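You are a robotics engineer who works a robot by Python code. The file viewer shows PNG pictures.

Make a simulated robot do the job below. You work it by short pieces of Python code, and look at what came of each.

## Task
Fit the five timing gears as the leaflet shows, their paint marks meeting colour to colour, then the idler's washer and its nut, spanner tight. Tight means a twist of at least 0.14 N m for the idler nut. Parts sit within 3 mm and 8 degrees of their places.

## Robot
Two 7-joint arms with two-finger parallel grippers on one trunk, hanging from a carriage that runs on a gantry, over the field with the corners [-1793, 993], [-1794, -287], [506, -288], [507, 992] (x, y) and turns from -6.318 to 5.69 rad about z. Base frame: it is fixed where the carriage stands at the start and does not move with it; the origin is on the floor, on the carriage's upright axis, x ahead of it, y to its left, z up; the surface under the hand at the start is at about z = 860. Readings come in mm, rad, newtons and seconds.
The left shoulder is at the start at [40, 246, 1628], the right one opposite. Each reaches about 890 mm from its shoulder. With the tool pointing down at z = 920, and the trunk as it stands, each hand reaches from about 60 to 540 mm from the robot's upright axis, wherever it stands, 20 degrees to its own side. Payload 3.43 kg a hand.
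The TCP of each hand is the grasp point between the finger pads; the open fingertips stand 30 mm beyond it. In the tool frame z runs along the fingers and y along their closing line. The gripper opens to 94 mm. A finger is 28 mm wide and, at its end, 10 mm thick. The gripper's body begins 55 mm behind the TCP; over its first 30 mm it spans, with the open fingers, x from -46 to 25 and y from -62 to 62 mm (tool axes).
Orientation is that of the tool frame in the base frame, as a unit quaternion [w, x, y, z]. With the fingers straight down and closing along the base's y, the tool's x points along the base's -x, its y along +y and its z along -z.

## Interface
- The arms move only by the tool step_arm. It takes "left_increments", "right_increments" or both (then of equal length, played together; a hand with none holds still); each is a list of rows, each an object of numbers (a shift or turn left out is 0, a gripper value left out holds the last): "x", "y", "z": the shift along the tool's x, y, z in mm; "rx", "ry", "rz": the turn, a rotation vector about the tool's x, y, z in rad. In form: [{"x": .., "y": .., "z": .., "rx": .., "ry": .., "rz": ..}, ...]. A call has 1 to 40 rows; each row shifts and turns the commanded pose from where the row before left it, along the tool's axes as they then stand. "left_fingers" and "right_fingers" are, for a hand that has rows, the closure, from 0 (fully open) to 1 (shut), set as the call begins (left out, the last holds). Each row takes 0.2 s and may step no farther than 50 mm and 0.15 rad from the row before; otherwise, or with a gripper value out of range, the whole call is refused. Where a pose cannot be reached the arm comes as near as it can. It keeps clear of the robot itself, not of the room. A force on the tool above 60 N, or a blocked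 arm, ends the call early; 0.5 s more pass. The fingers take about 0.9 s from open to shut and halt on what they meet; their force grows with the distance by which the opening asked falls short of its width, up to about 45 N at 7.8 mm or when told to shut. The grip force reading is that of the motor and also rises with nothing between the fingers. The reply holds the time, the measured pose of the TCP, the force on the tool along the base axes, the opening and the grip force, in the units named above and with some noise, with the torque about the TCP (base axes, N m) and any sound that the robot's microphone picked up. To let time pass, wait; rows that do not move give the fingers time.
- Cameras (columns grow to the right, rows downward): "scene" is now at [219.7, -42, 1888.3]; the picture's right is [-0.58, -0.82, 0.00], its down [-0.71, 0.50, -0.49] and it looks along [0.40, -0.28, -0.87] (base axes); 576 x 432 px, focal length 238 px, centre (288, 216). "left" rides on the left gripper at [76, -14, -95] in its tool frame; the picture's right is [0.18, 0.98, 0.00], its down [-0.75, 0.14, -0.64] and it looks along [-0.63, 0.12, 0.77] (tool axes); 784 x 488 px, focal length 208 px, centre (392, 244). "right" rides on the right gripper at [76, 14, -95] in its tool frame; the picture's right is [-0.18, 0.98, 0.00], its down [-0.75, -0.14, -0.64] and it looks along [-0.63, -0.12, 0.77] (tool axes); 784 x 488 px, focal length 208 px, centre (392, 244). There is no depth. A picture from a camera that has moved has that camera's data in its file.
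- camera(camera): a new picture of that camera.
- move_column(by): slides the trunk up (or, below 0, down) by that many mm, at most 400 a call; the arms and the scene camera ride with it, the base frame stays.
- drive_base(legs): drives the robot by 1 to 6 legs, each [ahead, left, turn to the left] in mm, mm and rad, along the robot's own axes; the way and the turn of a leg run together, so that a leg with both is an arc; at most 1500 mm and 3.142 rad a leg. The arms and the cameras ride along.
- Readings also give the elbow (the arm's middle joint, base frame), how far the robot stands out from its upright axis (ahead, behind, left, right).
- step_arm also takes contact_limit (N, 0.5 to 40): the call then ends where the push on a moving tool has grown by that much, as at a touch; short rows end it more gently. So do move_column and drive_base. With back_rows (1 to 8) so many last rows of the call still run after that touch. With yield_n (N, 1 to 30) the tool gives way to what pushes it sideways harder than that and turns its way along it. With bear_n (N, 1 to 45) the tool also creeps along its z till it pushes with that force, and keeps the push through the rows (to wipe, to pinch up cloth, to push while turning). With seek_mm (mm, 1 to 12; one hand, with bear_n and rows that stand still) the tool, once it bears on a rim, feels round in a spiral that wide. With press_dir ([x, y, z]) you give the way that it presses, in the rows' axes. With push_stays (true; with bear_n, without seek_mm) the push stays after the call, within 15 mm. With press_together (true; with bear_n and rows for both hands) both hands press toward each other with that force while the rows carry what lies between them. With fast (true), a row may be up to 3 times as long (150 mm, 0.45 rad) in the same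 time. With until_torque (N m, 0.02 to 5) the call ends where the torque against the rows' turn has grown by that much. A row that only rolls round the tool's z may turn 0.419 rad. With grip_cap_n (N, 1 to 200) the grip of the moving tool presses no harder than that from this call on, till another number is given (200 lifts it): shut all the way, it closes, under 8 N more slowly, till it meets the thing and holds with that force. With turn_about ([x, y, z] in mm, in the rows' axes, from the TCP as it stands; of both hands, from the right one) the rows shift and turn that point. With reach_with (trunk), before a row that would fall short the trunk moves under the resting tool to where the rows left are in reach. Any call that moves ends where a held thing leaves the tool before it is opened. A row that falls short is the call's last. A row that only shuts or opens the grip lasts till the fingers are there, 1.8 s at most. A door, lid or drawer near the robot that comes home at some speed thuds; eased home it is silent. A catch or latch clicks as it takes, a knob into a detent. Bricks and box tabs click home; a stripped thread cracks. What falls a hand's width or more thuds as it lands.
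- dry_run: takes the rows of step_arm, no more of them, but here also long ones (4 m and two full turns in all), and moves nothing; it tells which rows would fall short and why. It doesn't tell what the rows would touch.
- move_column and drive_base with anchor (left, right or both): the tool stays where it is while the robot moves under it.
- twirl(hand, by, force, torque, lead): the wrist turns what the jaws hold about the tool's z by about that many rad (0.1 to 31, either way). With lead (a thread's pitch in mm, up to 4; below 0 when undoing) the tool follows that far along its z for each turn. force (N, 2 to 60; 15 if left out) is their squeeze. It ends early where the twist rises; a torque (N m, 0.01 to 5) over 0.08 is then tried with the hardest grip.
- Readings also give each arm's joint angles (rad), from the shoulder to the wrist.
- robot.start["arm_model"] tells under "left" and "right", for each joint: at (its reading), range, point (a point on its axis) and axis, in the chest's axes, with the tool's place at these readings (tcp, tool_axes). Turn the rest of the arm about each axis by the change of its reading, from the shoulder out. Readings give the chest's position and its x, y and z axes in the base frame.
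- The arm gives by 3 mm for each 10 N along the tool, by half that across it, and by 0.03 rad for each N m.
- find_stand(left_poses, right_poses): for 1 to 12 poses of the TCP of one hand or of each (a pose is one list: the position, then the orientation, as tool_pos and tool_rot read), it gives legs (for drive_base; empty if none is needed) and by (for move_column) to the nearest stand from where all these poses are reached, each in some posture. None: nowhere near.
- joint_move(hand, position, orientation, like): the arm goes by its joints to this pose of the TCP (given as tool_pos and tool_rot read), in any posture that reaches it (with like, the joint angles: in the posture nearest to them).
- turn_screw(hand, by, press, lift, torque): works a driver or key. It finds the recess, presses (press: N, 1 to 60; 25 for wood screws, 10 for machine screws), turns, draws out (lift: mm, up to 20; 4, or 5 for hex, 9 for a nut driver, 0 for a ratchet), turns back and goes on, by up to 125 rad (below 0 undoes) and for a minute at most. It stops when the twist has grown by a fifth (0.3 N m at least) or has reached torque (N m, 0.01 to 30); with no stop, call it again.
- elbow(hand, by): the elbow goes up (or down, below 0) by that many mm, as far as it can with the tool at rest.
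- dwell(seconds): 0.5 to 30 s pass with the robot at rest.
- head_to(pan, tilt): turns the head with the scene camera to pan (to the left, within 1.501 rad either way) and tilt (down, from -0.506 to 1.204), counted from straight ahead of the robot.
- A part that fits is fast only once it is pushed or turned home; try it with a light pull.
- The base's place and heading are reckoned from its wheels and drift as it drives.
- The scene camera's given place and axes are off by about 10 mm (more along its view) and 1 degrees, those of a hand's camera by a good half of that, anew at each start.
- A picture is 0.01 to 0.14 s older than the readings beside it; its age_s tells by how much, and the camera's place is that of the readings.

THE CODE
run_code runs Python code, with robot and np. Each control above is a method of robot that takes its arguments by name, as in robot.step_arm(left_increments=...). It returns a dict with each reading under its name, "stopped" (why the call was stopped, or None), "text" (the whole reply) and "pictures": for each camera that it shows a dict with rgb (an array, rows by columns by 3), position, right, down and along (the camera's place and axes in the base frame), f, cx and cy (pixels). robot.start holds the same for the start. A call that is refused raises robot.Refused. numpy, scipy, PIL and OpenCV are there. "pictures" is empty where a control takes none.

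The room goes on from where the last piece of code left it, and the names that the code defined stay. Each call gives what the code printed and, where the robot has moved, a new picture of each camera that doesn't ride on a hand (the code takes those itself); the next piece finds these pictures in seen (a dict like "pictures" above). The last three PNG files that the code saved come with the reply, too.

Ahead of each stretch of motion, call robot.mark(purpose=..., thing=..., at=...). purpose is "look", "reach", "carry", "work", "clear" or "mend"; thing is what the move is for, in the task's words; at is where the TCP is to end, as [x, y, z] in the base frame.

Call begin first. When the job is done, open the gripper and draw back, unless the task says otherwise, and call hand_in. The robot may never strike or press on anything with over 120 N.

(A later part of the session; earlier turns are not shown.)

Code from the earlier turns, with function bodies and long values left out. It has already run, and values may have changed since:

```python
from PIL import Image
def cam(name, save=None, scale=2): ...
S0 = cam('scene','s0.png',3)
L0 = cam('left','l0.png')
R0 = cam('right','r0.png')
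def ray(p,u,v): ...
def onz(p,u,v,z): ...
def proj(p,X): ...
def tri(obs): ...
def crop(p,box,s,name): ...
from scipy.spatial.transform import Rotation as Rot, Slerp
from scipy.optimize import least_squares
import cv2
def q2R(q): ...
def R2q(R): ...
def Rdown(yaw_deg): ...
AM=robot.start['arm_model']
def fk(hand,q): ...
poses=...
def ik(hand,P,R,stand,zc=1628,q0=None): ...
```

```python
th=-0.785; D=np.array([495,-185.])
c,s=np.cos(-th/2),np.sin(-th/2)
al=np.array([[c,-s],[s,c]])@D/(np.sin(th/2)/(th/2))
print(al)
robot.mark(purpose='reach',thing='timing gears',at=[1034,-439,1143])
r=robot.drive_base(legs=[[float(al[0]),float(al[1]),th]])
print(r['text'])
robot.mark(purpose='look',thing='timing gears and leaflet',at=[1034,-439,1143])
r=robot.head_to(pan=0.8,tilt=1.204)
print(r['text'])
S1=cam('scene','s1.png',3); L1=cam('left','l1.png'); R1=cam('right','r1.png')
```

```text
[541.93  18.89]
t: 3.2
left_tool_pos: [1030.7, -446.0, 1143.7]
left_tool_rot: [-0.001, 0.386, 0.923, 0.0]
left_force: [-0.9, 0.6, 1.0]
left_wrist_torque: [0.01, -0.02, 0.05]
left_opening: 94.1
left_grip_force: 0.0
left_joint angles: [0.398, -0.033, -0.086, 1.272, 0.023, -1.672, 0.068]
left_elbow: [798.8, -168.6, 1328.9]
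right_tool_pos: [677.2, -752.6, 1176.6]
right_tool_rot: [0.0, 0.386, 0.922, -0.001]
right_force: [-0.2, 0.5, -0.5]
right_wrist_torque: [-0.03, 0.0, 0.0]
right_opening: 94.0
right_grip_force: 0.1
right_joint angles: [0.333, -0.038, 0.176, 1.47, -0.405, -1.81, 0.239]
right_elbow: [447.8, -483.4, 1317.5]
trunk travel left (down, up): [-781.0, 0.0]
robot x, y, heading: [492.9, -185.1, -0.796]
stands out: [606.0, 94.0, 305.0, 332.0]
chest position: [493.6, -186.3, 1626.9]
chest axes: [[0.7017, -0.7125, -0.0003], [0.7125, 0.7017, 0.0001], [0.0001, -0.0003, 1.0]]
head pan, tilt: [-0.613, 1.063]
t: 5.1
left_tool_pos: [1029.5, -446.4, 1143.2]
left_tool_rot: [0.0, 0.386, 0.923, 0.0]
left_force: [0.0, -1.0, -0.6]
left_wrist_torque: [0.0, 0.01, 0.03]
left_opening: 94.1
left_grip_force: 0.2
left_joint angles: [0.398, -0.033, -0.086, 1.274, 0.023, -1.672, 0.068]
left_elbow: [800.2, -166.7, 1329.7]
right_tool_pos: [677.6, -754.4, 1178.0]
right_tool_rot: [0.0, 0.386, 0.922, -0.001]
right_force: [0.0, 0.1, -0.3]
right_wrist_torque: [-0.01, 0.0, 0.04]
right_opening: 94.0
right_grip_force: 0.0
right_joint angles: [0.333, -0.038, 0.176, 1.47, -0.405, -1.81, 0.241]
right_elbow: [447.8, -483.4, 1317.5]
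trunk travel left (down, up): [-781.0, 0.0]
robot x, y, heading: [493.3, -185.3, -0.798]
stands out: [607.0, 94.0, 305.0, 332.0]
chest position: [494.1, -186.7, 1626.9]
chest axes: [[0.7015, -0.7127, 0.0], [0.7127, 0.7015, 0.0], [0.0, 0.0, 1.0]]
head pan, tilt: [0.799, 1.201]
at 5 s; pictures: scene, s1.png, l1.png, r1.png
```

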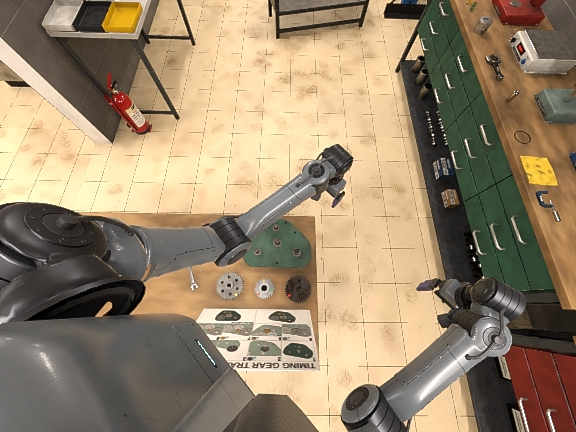

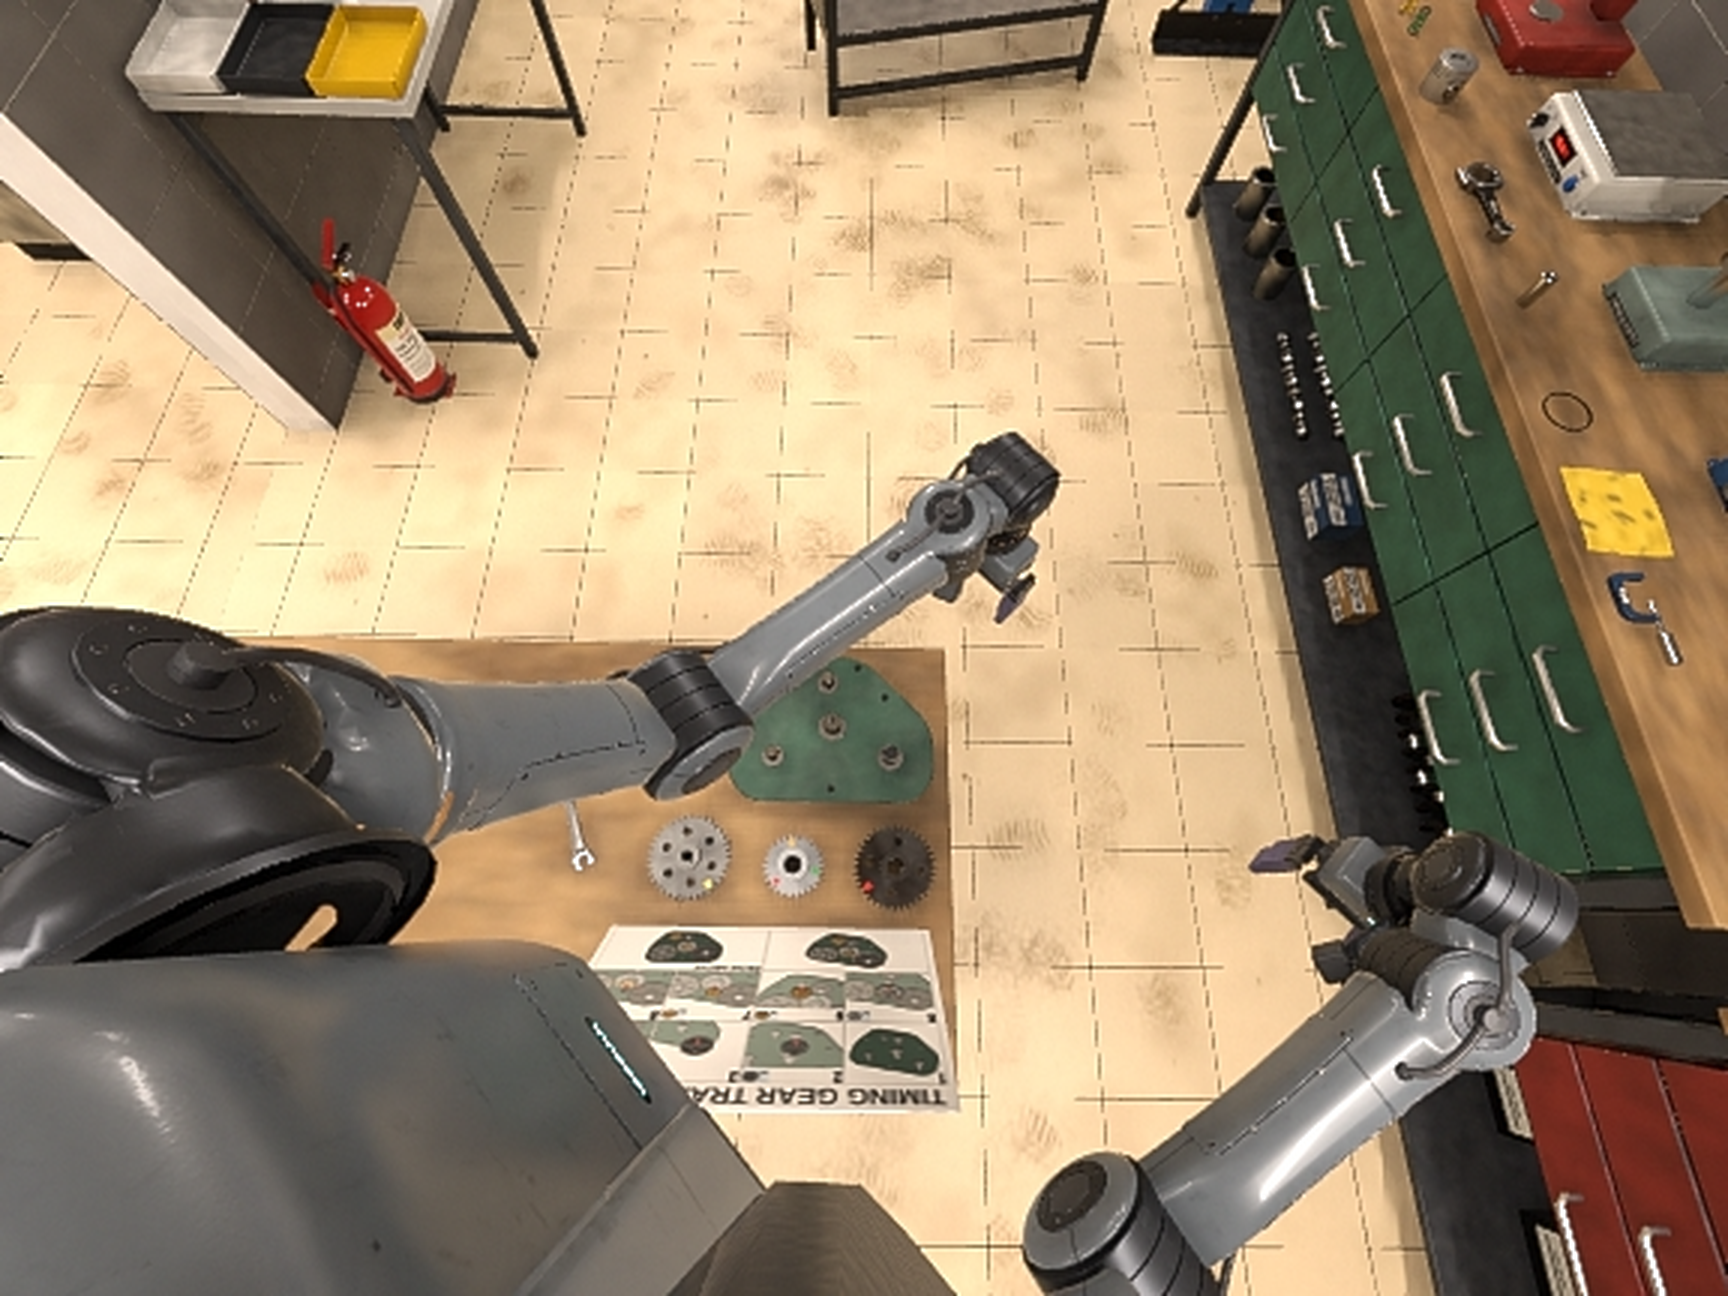

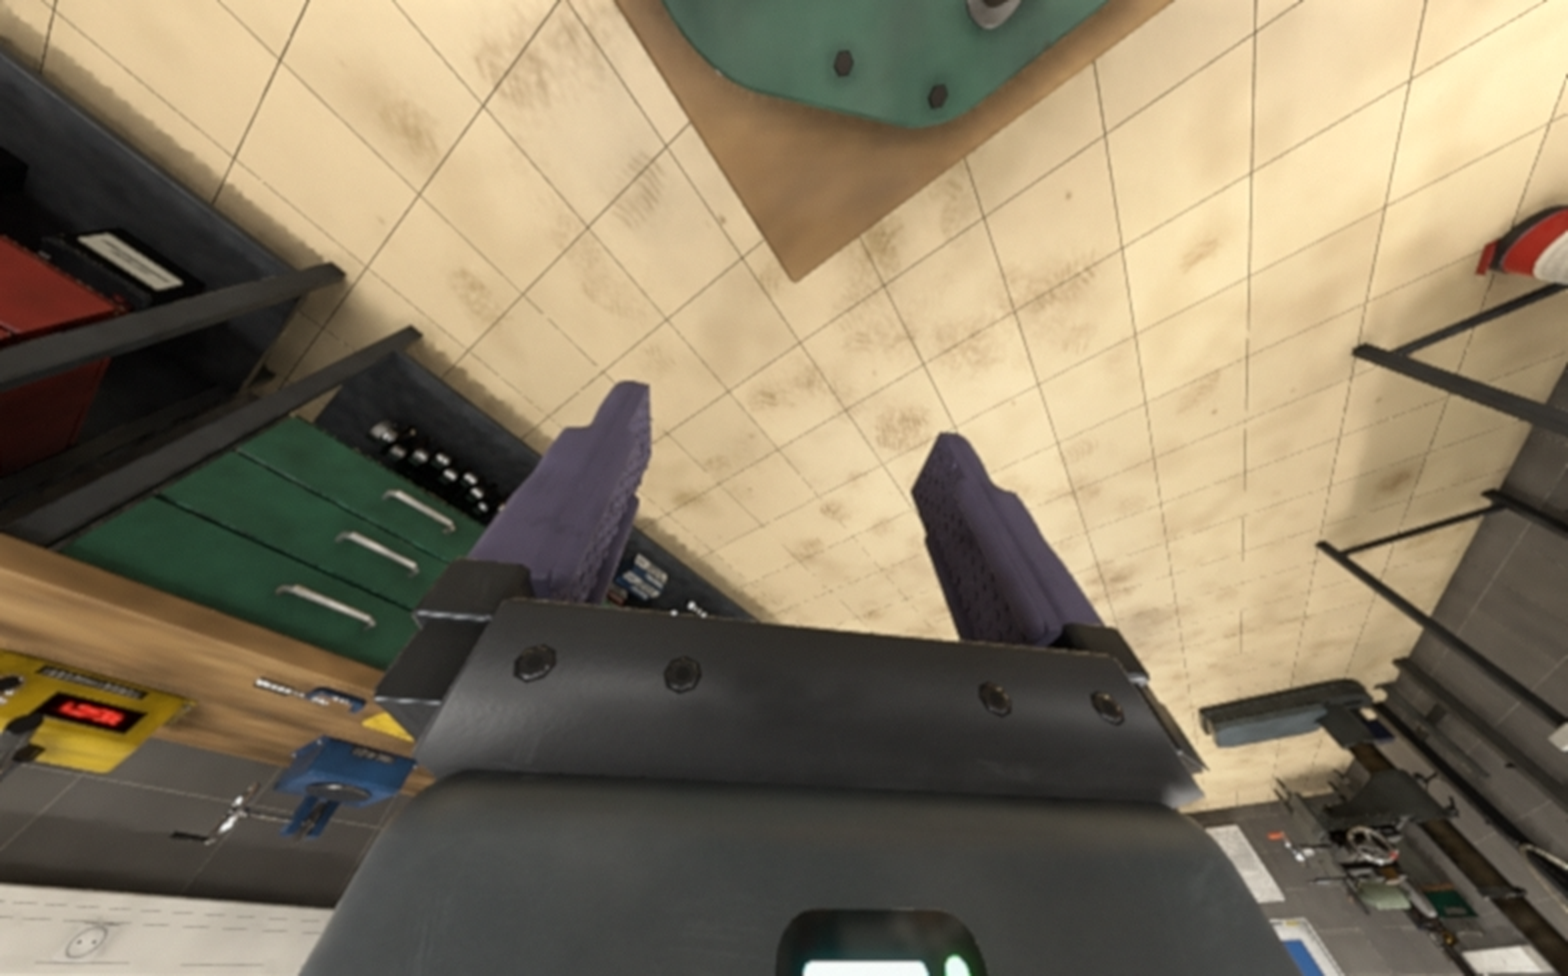

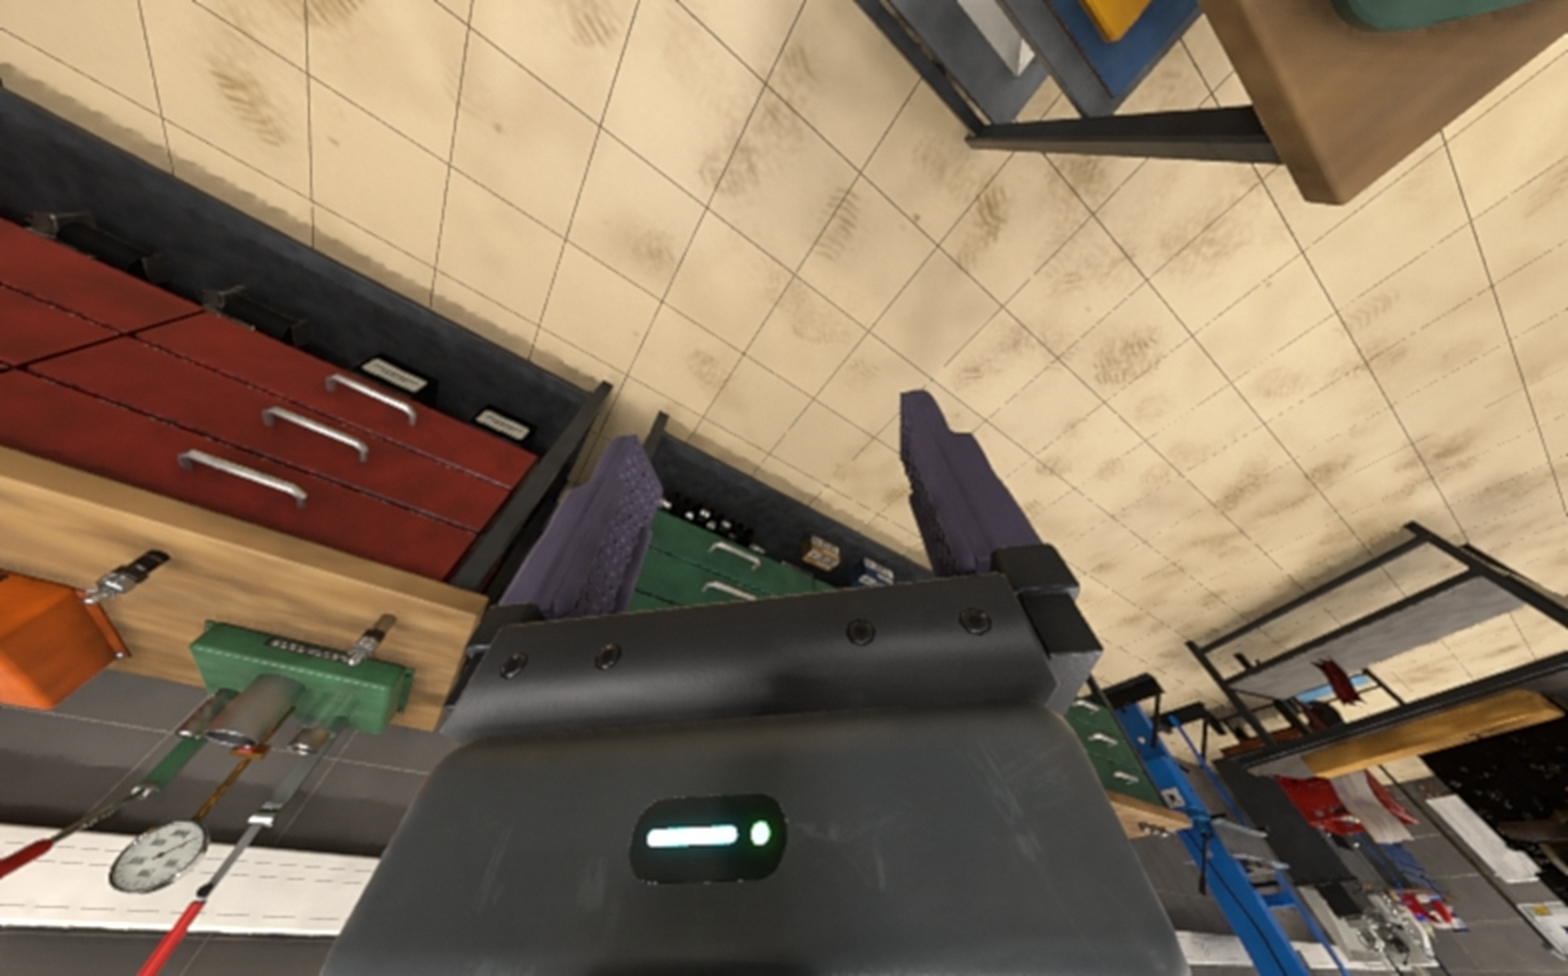

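```python
def camN(name,n=6):
    ps=[robot.camera(camera=name) for i in range(n)]
    pics=[x['pictures'][name] for x in ps]
    p=dict(pics[0])
    p['rgb']=np.mean([x['rgb'].astype(np.float32) for x in pics],0).round().astype(np.uint8)
    for k in ('position','right','down','along'): p[k]=np.mean([x[k] for x in pics],0)
    U,_,Vt=np.linalg.svd(np.stack([p['right'],p['down'],p['along']],1)); M=U@Vt
    p['right'],p['down'],p['along']=M[:,0],M[:,1],M[:,2]
    if 'left_tool_pos' in ps[0]:
        p['P']=np.mean([x['left_tool_pos'] for x in ps],0)
        p['R']=Rot.from_matrix([q2R(x['left_tool_rot']) for x in ps]).mean().as_matrix()
    p['sd']=np.std([x['position'] for x in pics],0)
    return p
print(robot.camera(camera='left')['text'])
S1=camN('scene',10)
def rect(p,o,ex,ey,w,h,s):
    u,v=np.meshgrid(np.arange(int(w*s))/s,np.arange(int(h*s))/s)
    X=np.asarray(o,float)+u[...,None]*np.asarray(ex,float)+v[...,None]*np.asarray(ey,float)
    uv=(proj(p,X)-0.5).astype(np.float32)
    return cv2.remap(p['rgb'],uv[...,0],uv[...,1],cv2.INTER_CUBIC)
im=Image.fromarray(S1['rgb']).crop((185,210,330,380)).rotate(180); im.resize((im.width*8,im.height*8),Image.LANCZOS).save('a.png')
print(S1['sd'])
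```

```text
taken
[0. 0. 0.]
at 5 s; pictures: a.png
```

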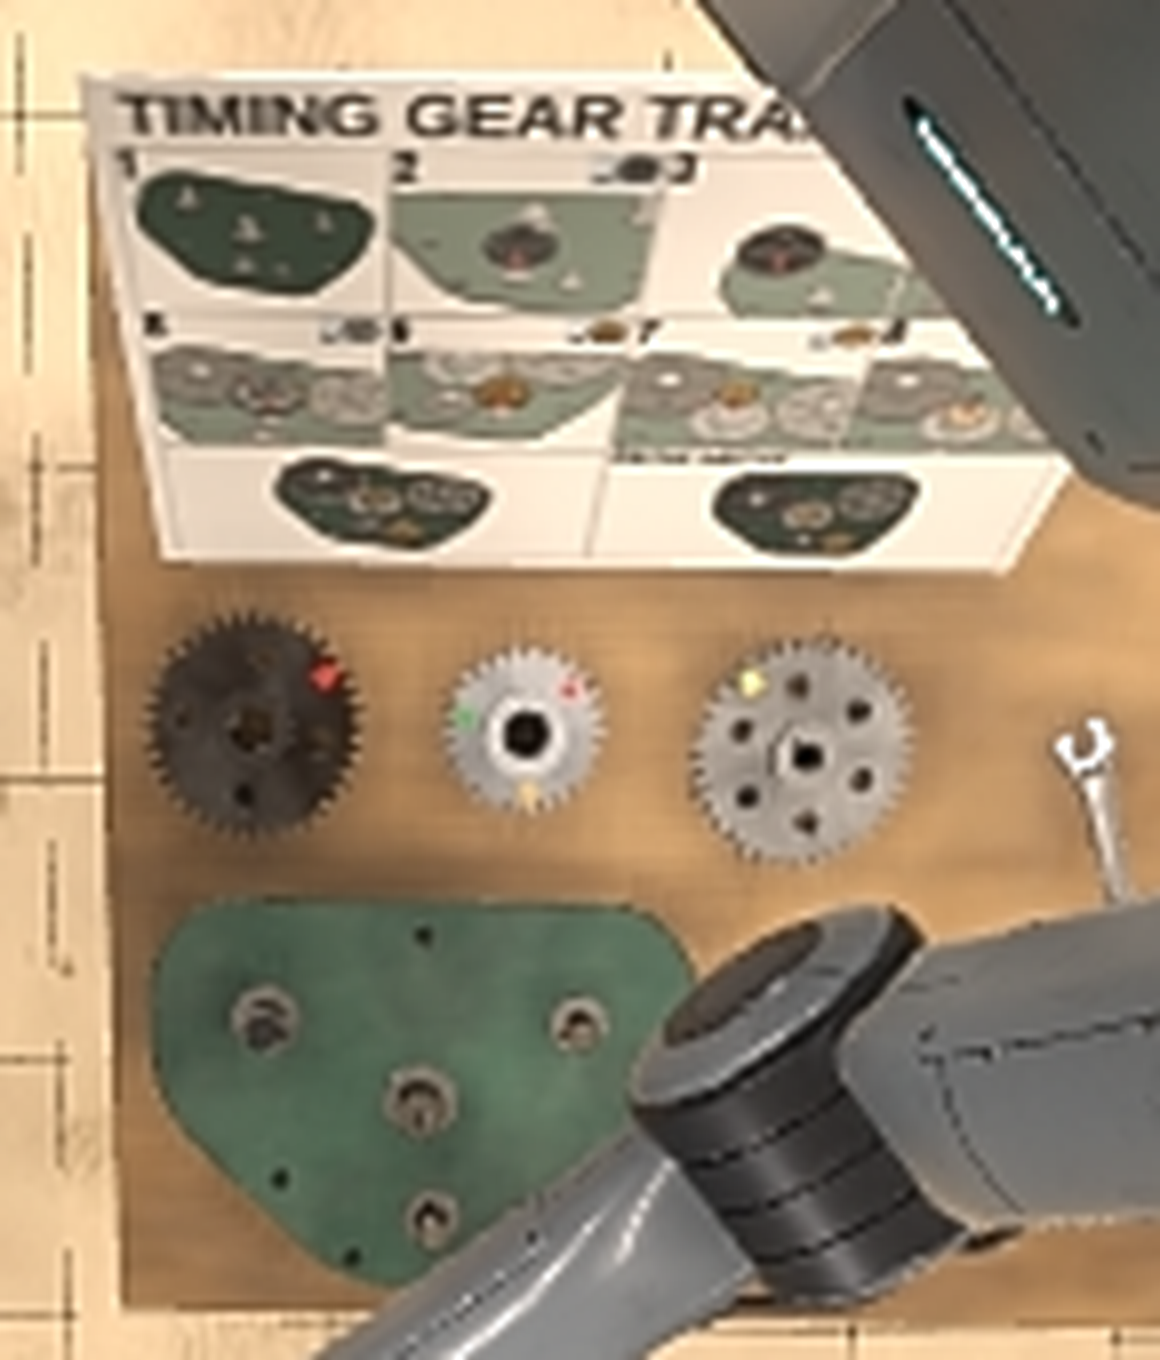

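```python
a=robot.camera(camera='left'); b=robot.camera(camera='left')
print(a.keys()); print(np.abs(a['pictures']['left']['rgb'].astype(int)-b['pictures']['left']['rgb']).mean())
print(a['pictures']['left']['position'],b['pictures']['left']['position'])
LAST=r
def meas(r=None):
    r=r or LAST
    return np.array(r['left_tool_pos'],float),q2R(r['left_tool_rot'])
P,R=meas()
p=a['pictures']['left']
np.set_printoptions(precision=4)
print(R.T@(p['position']-P), R.T@np.stack([p['right'],p['down'],p['along']],1))
P0,R0_=meas(robot.start)
print(R0_.T@(L0['position']-P0), R0_.T@np.stack([L0['right'],L0['down'],L0['along']],1))
np.set_printoptions(precision=2)
def s1px(x,y): return 330-x/8,380-y/8
for n,xy,z in (('black',(253,728),875),('idler',(526,730),875),('grey',(802,751),875),('s1',(578,1025),875),('s2',(265,1020),875),('s3',(420,1100),875),('s4',(432,1215),875),('corner',(124,1306),860)):
    print(n,onz(S1,*s1px(*xy),z))
print('corner',onz(L1,796/2,281/2,860),tri([(L1,796/2,281/2),(R1,1340/2,203/2)]))
CT=np.array([76,-14,-95.]); CR=R.T@np.stack([p['right'],p['down'],p['along']],1)
def camat(P,R):
    M=R@CR
    return dict(position=np.asarray(P,float)+R@CT,right=M[:,0],down=M[:,1],along=M[:,2],f=208.,cx=392.,cy=244.)
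```

```text
dict_keys(['stopped', 'text', 'taken', 'pictures'])
3.383174068807851
[ 966.3 -401.2 1236.6] [ 966.3 -401.2 1236.6]
[ 76.5621 -13.2487 -93.4   ] [[ 0.1826 -0.7539 -0.6311]
 [ 0.9832  0.1394  0.1179]
 [-0.0009 -0.642   0.7667]]
[ 75.8876 -14.2    -93.7484] [[ 0.1848 -0.7519 -0.6327]
 [ 0.9828  0.1418  0.1184]
 [ 0.0008 -0.6438  0.7652]]
black [ 740.83 -342.76  875.  ]
idler [ 740.91 -204.52  875.  ]
grey [750.25 -63.78 875.  ]
s1 [ 892.09 -170.24  875.  ]
s2 [ 890.46 -337.75  875.  ]
s3 [ 933.91 -253.88  875.  ]
s4 [ 999.57 -245.74  875.  ]
corner [1060.64 -420.48  860.  ]
corner [1046.31 -444.36  860.  ] (array([1055.67, -451.72,  834.65]), [array([-0.8,  3.5]), array([ 1.6, -4. ])])
at 5 s; pictures: none, as the robot has not moved
```

```python
from scipy.interpolate import CubicSpline, PchipInterpolator
CMD=[np.array([1030,-446.2,1143.4]),Rdown(134.55)]
print(Rot.from_matrix(CMD[1].T@meas()[1]).as_rotvec())
def yaw_of(R): return np.degrees(np.arctan2(R[1,0],R[0,0]))
YAW=134.55
def rows_from(poses,start=None):
    P,R=start or CMD; rows=[]
    for P2,R2 in poses:
        d=R.T@(P2-P); w=Rot.from_matrix(R.T@R2).as_rotvec()
        rows.append(dict(x=float(d[0]),y=float(d[1]),z=float(d[2]),rx=float(w[0]),ry=float(w[1]),rz=float(w[2])))
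        P,R=P2,R2
    return rows
def path(wps,v=35,w=7.5,nmin=1):
    "wps: list of (x,y,z,yaw); smooth path with eased ends"
    W=np.array([list(CMD[0])+[YAW]]+[list(x) for x in wps],float)
    seg=np.maximum(np.linalg.norm(np.diff(W[:,:3],axis=0),axis=1)/v,np.abs(np.diff(W[:,3]))/w)+1e-6
    s=np.r_[0,np.cumsum(seg)]
    f=PchipInterpolator(s,W,axis=0)
    n=max(nmin,int(np.ceil(s[-1])))
    while True:
        wt=np.ones(n)
        if n>=3: wt[0]=0.55; wt[-1]=0.45
        if n>=6: wt[-2]=0.8
        pts=f(np.r_[0,np.cumsum(wt)]/wt.sum()*s[-1])
        d=np.diff(pts,axis=0)
        if np.linalg.norm(d[:,:3],axis=1).max()<=min(49,v*1.2) and np.abs(d[:,3]).max()<=min(8.4,w*1.2): break
        n+=1
    return [(x[:3],Rdown(x[3])) for x in pts[1:]]
def short(r):
    P,R=meas(r)
    print('t',r['t'],'P',P,'yaw %.1f'%yaw_of(R),'tilt',np.degrees(R[:2,2]).round(2),'F',r['left_force'],'T',r['left_wrist_torque'],'open',r['left_opening'],'grip',r['left_grip_force'],'q',r['left_joint angles'],'elb',r['left_elbow'],'stopped:',r['stopped'])
    known=('t:','left_','right_','trunk','robot x','stands','chest','head')
    for l in r['text'].split('\n'):
        if not l.startswith(known): print('   >',l)
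def go(wps,v=35,w=7.5,fingers=None,nmin=1,still=0,dry=False,**kw):
    global CMD,YAW,LAST
    poses=path(wps,v,w,nmin); rows=rows_from(poses)+[dict(x=0.)]*still
    if dry: print(len(rows),robot.dry_run(left_increments=rows)['text']); return
    if fingers is not None: kw['left_fingers']=float(fingers)
    r=robot.step_arm(left_increments=rows,**kw); LAST=r
    CMD=[poses[-1][0].copy(),poses[-1][1]]; YAW=float(wps[-1][3])
    if r['stopped']: sync()
    short(r); return r
def sync():
    global CMD,YAW
    P,R=meas(); CMD=[P,R]; YAW=YAW+((yaw_of(R)-YAW+180)%360-180)
def op(mm): return 1-mm/94
studs=np.array([[880,-195,885],[878,-362,885],[922,-278,885],[987,-270,885],[1000,-215,885]])
im=L1['rgb'].copy()
for P,c in (([1005,-290,1030],(255,0,0)),([990,-200,1020],(0,0,255))):
    uv=proj(camat(P,Rdown(135)),studs); print(uv)
    for i,(u,v) in enumerate(uv): cv2.circle(im,(int(u),int(v)),8,c,2); cv2.putText(im,str(i+1),(int(u)+8,int(v)),0,0.6,c,2)
Image.fromarray(im).save('a.png')
go([(990,-200,1020,137),(960,50,960,145)],dry=True)
```

```text
[ 0.  0. -0.]
[[403.3  -92.48]
 [249.82  88.65]
 [349.99  72.86]
 [397.72 133.79]
 [451.89 110.7 ]]
[[318.68  43.29]
 [209.98 162.1 ]
 [293.73 151.1 ]
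 [342.26 194.13]
 [385.83 177.58]]
16 every row is in reach
at 5 s; pictures: scene, a.png
```

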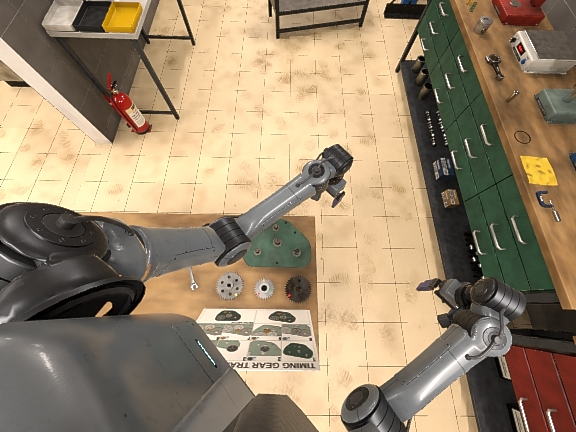

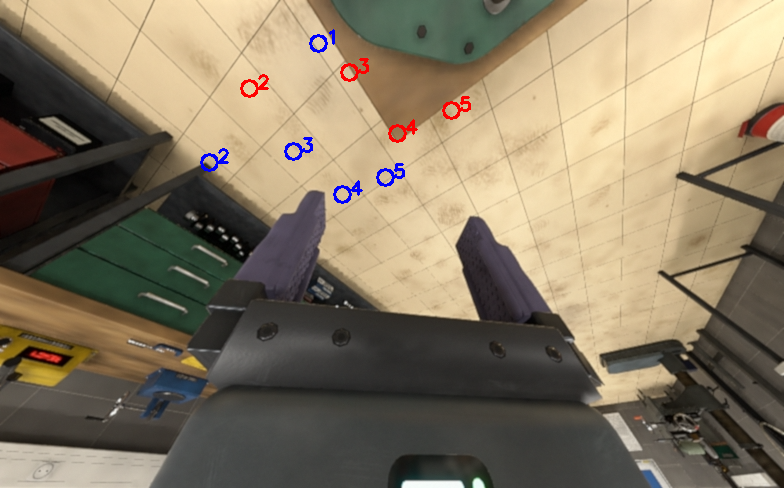

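```python
V={}
def snap(name,n=6,scale=2,save=True):
    p=camN('left',n); p['P'],p['R']=meas(); p['cmd']=(CMD[0].copy(),CMD[1].copy()); V[name]=p
    if save:
        im=Image.fromarray(p['rgb']); im.resize((im.width*scale,im.height*scale),Image.LANCZOS).save(name+'.png')
    return p
robot.mark(purpose='reach',thing='small dark timing gear (green mark)',at=[960,50,905])
go([(990,-200,1005,138)])
p=snap('v1')
print(CMD[1].T@(p['position']-CMD[0]), p['R'].T@(p['position']-p['P']))
crop(p,(150,0,450,260),5,'a.png')
```

```text
t 7.4 P [ 990.  -199.  1004.3] yaw 137.7 tilt [0. 0.] F [-0.2, 0.2, 0.9] T [-0.03, 0.02, 0.01] open 94.1 grip 0.1 q [-0.141, -0.03, 0.311, 1.541, -0.103, -1.396, -0.155] elb [686.5, -33.0, 1288.4] stopped: None
   > left joints allow a turn about the tool's z of: [4.887, -1.92]
[ 76.15 -12.72 -92.7 ] [ 75.41 -13.87 -93.4 ]
at 7 s; pictures: scene, v1.png, a.png
```

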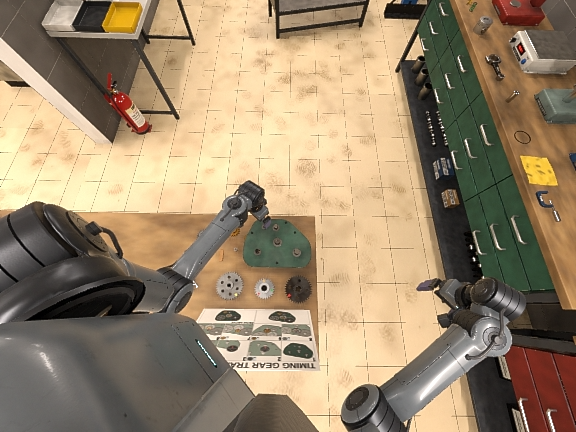

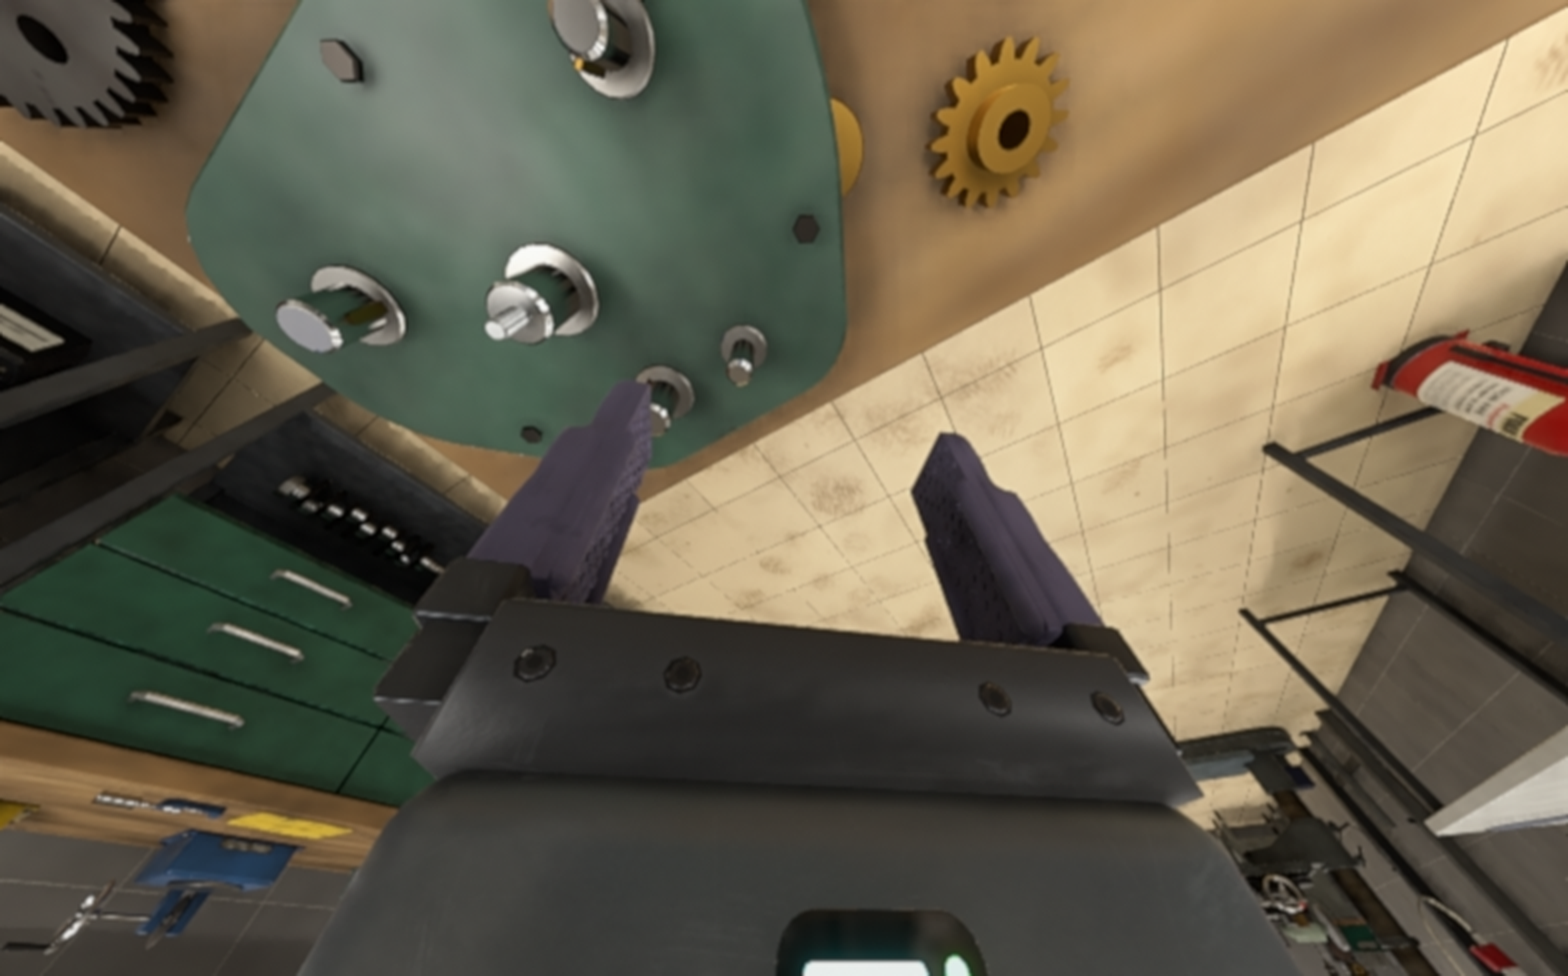

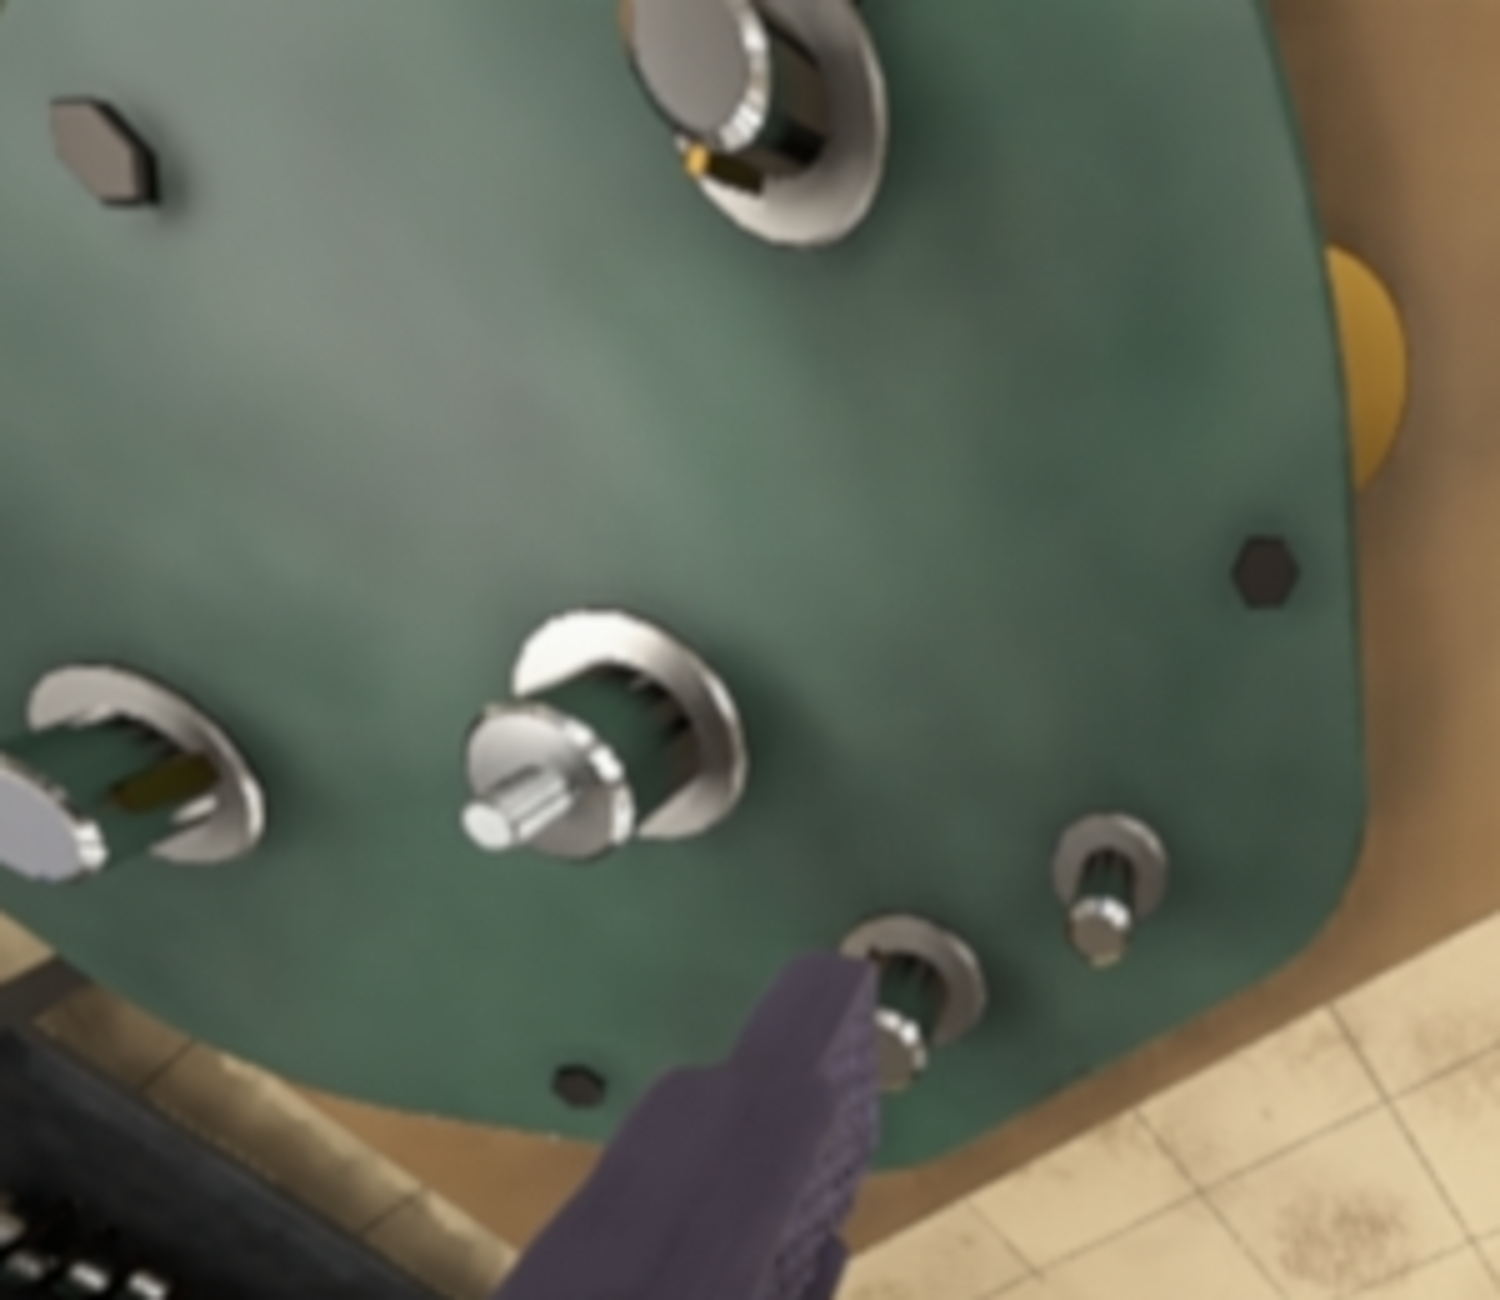

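```python
print(onz(R0,1050/2,534/2,872), onz(V['v1'],1014/2,130/2,888))
go([(980,-75,985,142)])
p=snap('v2')
print(CMD[1].T@(p['position']-CMD[0]), p['R'].T@(p['position']-p['P']))
crop(p,(100,0,480,300),4,'a.png')
```

```text
[934.46  30.84 872.  ] [968.37 -82.93 888.  ]
t 8.9 P [981.8 -74.9 985.8] yaw 141.9 tilt [-0.36  0.  ] F [-0.1, 0.1, -0.1] T [0.0, -0.01, -0.02] open 94.1 grip 0.1 q [-0.237, -0.106, 0.653, 1.58, -0.253, -1.323, -0.284] elb [647.5, -17.8, 1291.8] stopped: None
   > left joints allow a turn about the tool's z of: [4.712, -1.222]
[ 74.91 -12.46 -93.3 ] [ 76.71 -14.09 -92.06]
at 9 s; pictures: scene, v2.png, a.png
```

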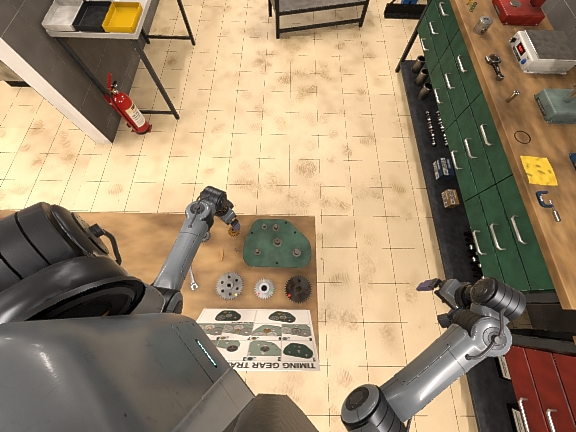

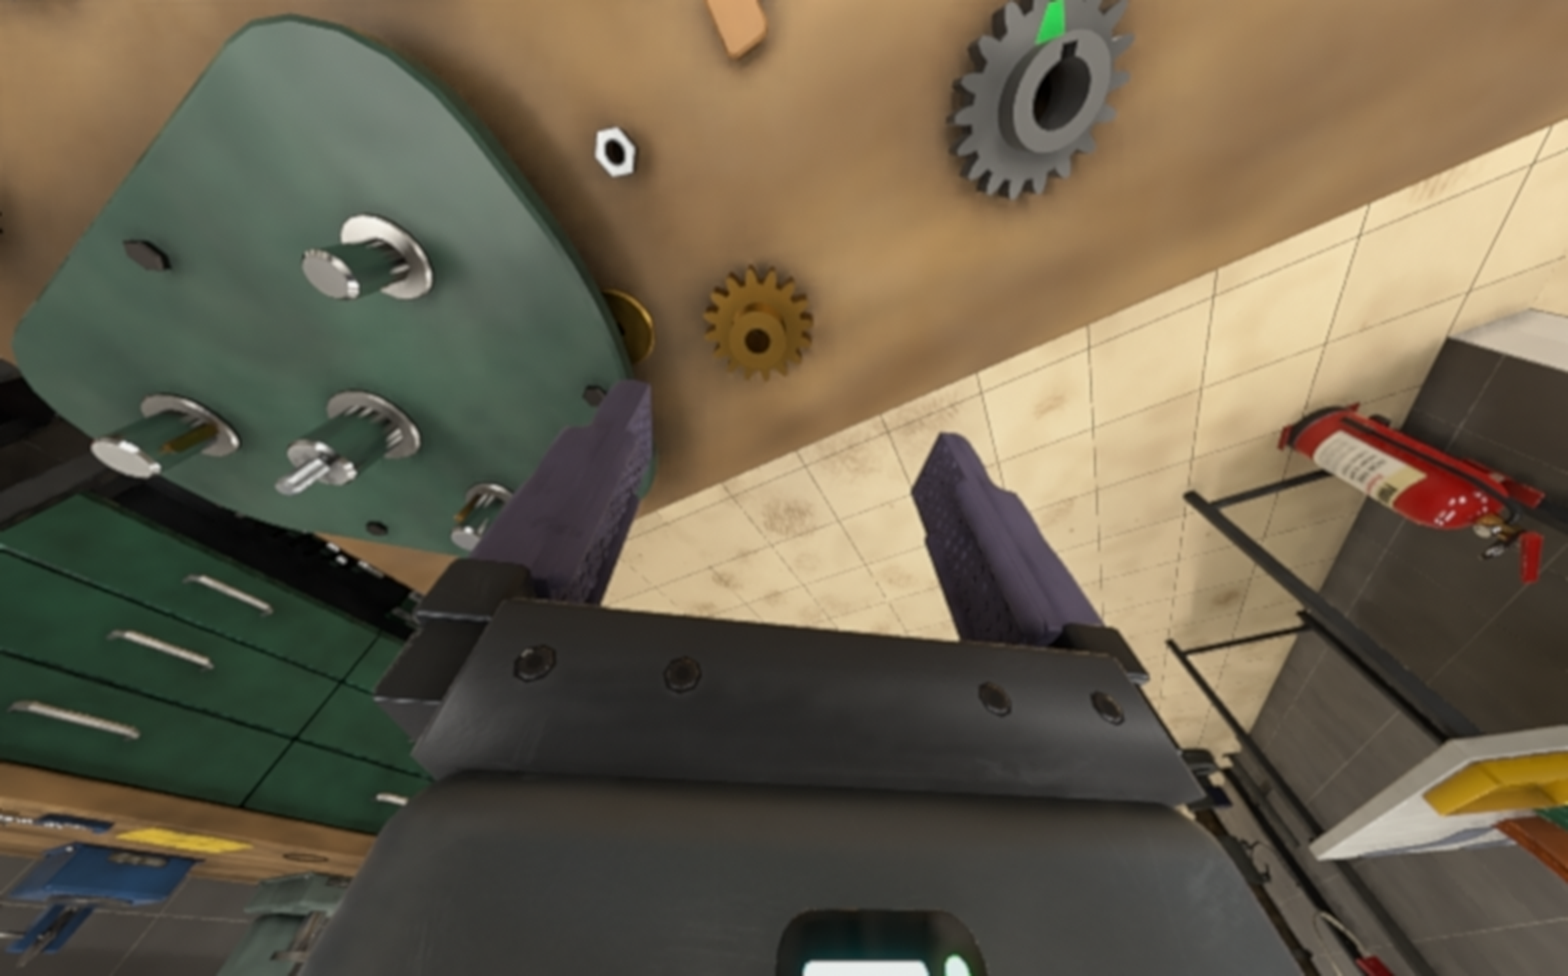

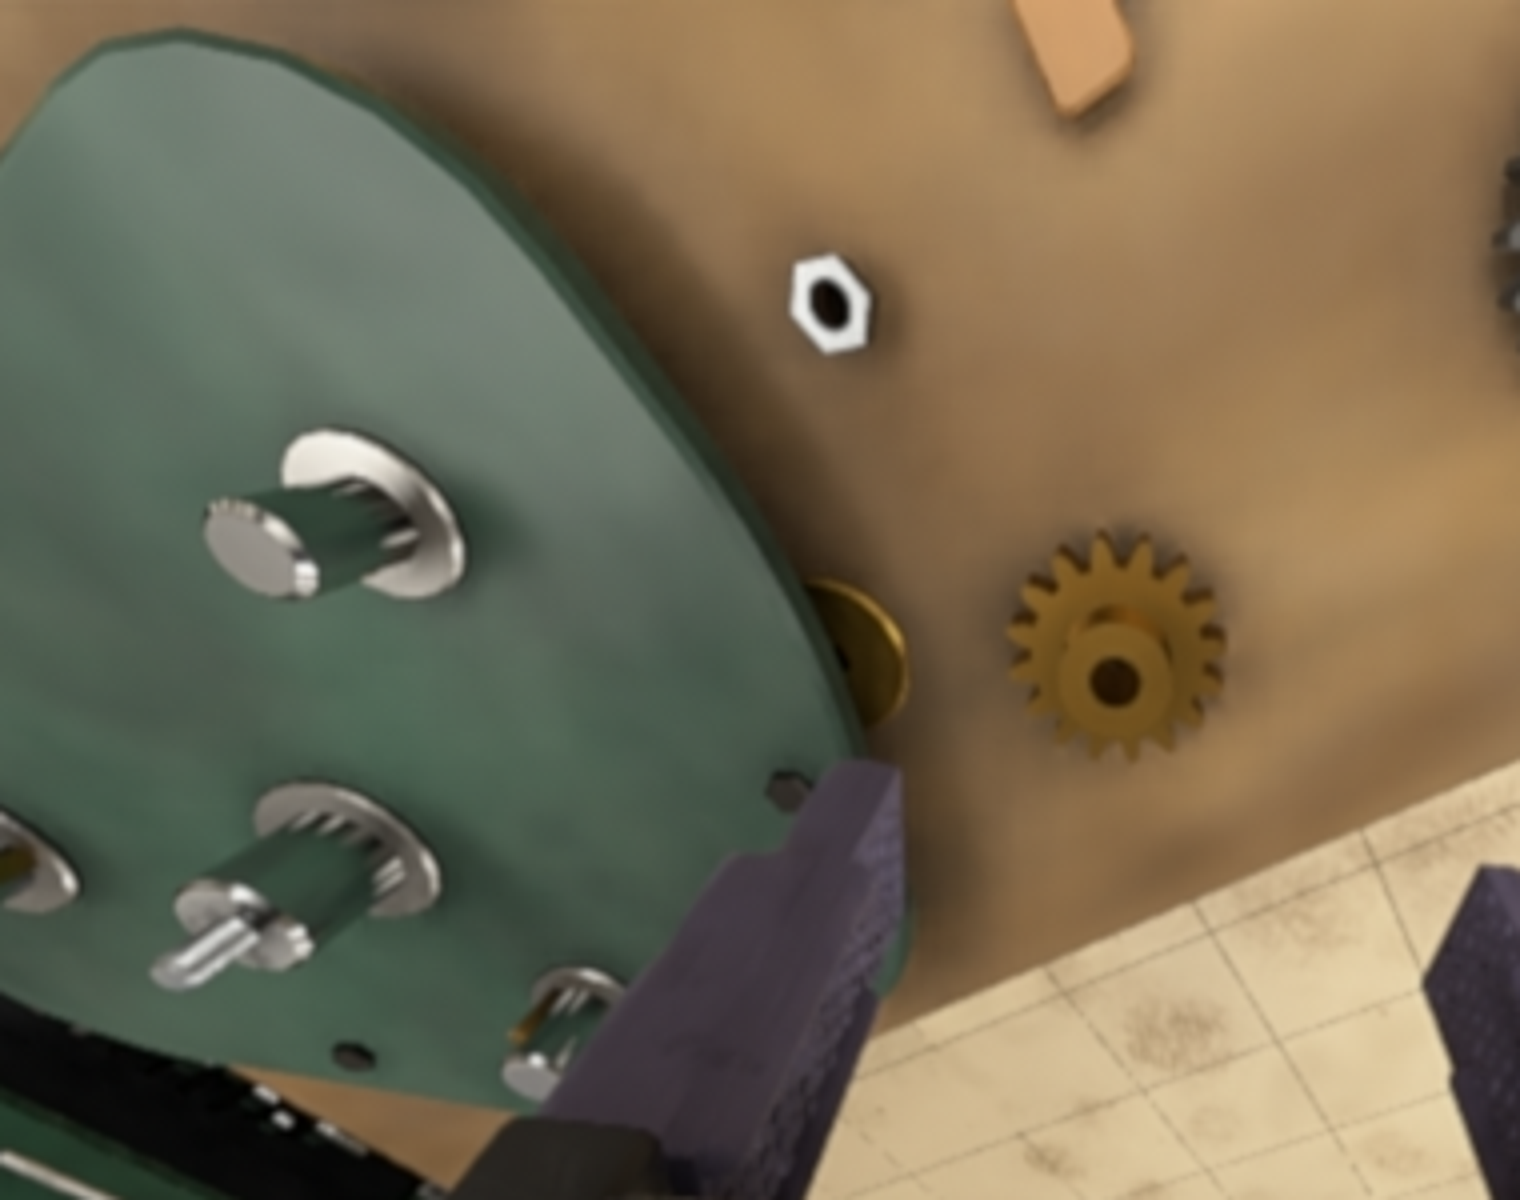

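```python
v1,v2=V['v1'],V['v2']
A=lambda x,y:(v1,150+x/5,y/5); B=lambda x,y:(v2,100+x/4,y/4)
for n,o in dict(s1top=[A(690,58),B(255,553)],idtop=[A(488,826),B(170,974)],bolt1=[A(97,152),(v2,143/2,254/2)],bolt2=[A(1265,572),B(788,793)],bolt3=[A(577,1087),B(352,1058)],s2top=[(v1,303/2,326/2),(v2,120/2,458/2)],s4top=[A(890,1060),B(527,1075)],brass=[(v1,1014/2,130/2),B(1115,682)],s3col=[A(632,722),B(347,847)]).items():
    print(n,tri(o))
def top(p,x0,x1,y0,y1,z,s):
    # picture: up = +x, left = +y
    return rect(p,[x1,y1,z],[0,-1,0],[-1,0,0],y1-y0,x1-x0,s)
def grid(im,x0,x1,y0,y1,s,st=10):
    im=im.copy()
    for x in range(int(np.ceil(x0/st))*st,int(x1)+1,st):
        v=int((x1-x)*s); cv2.line(im,(0,v),(12,v),(255,255,0),1); cv2.putText(im,str(x),(14,v+4),0,0.4,(255,255,0),1)
        for y in range(int(np.ceil(y0/st))*st,int(y1)+1,st):
            cv2.circle(im,(int((y1-y)*s),v),1,(0,255,255),-1)
    for y in range(int(np.ceil(y0/st))*st,int(y1)+1,st):
        u=int((y1-y)*s); cv2.line(im,(u,0),(u,12),(255,255,0),1); cv2.putText(im,str(y),(u-15,24),0,0.4,(255,255,0),1)
    return im
def tops(ps,x0,x1,y0,y1,z,s,name,st=10):
    zs=z if isinstance(z,(list,tuple)) else [z]*len(ps)
    Image.fromarray(np.hstack([grid(top(p,x0,x1,y0,y1,zz,s),x0,x1,y0,y1,s,st) for p,zz in zip(ps,zs)])).save(name)
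tops([v1,v2],880,1010,-180,-60,862,7,'a.png')
S2=camN('scene',8); crop(S2,(180,180,330,310),9,'b.png')
```

```text
s1top (array([ 871.71, -196.39,  920.46]), [array([0.3, 0.5]), array([-0.4, -0.3])])
idtop (array([ 915.02, -277.53,  943.56]), [array([0.4, 0.3]), array([-0.4, -0.2])])
bolt1 (array([ 826.7 , -278.49,  894.03]), [array([0.3, 0.3]), array([-0.3, -0.2])])
bolt2 (array([ 954.8 , -166.27,  892.76]), [array([0.5, 0.7]), array([-0.5, -0.6])])
bolt3 (array([ 959.64, -350.86,  895.63]), [array([0.6, 0.5]), array([-0.6, -0.4])])
s2top (array([ 871.55, -356.93,  925.35]), [array([0.7, 0.3]), array([-0.8, -0.2])])
s4top (array([ 979.98, -266.38,  924.81]), [array([-1.1, -1.3]), array([1.1, 1.1])])
brass (array([969.35, -82.6 , 887.66]), [array([0.6, 1.1]), array([-0.6, -0.8])])
s3col (array([ 914.11, -276.03,  894.48]), [array([0.4, 0.4]), array([-0.5, -0.3])])
at 9 s; pictures: a.png, b.png
```

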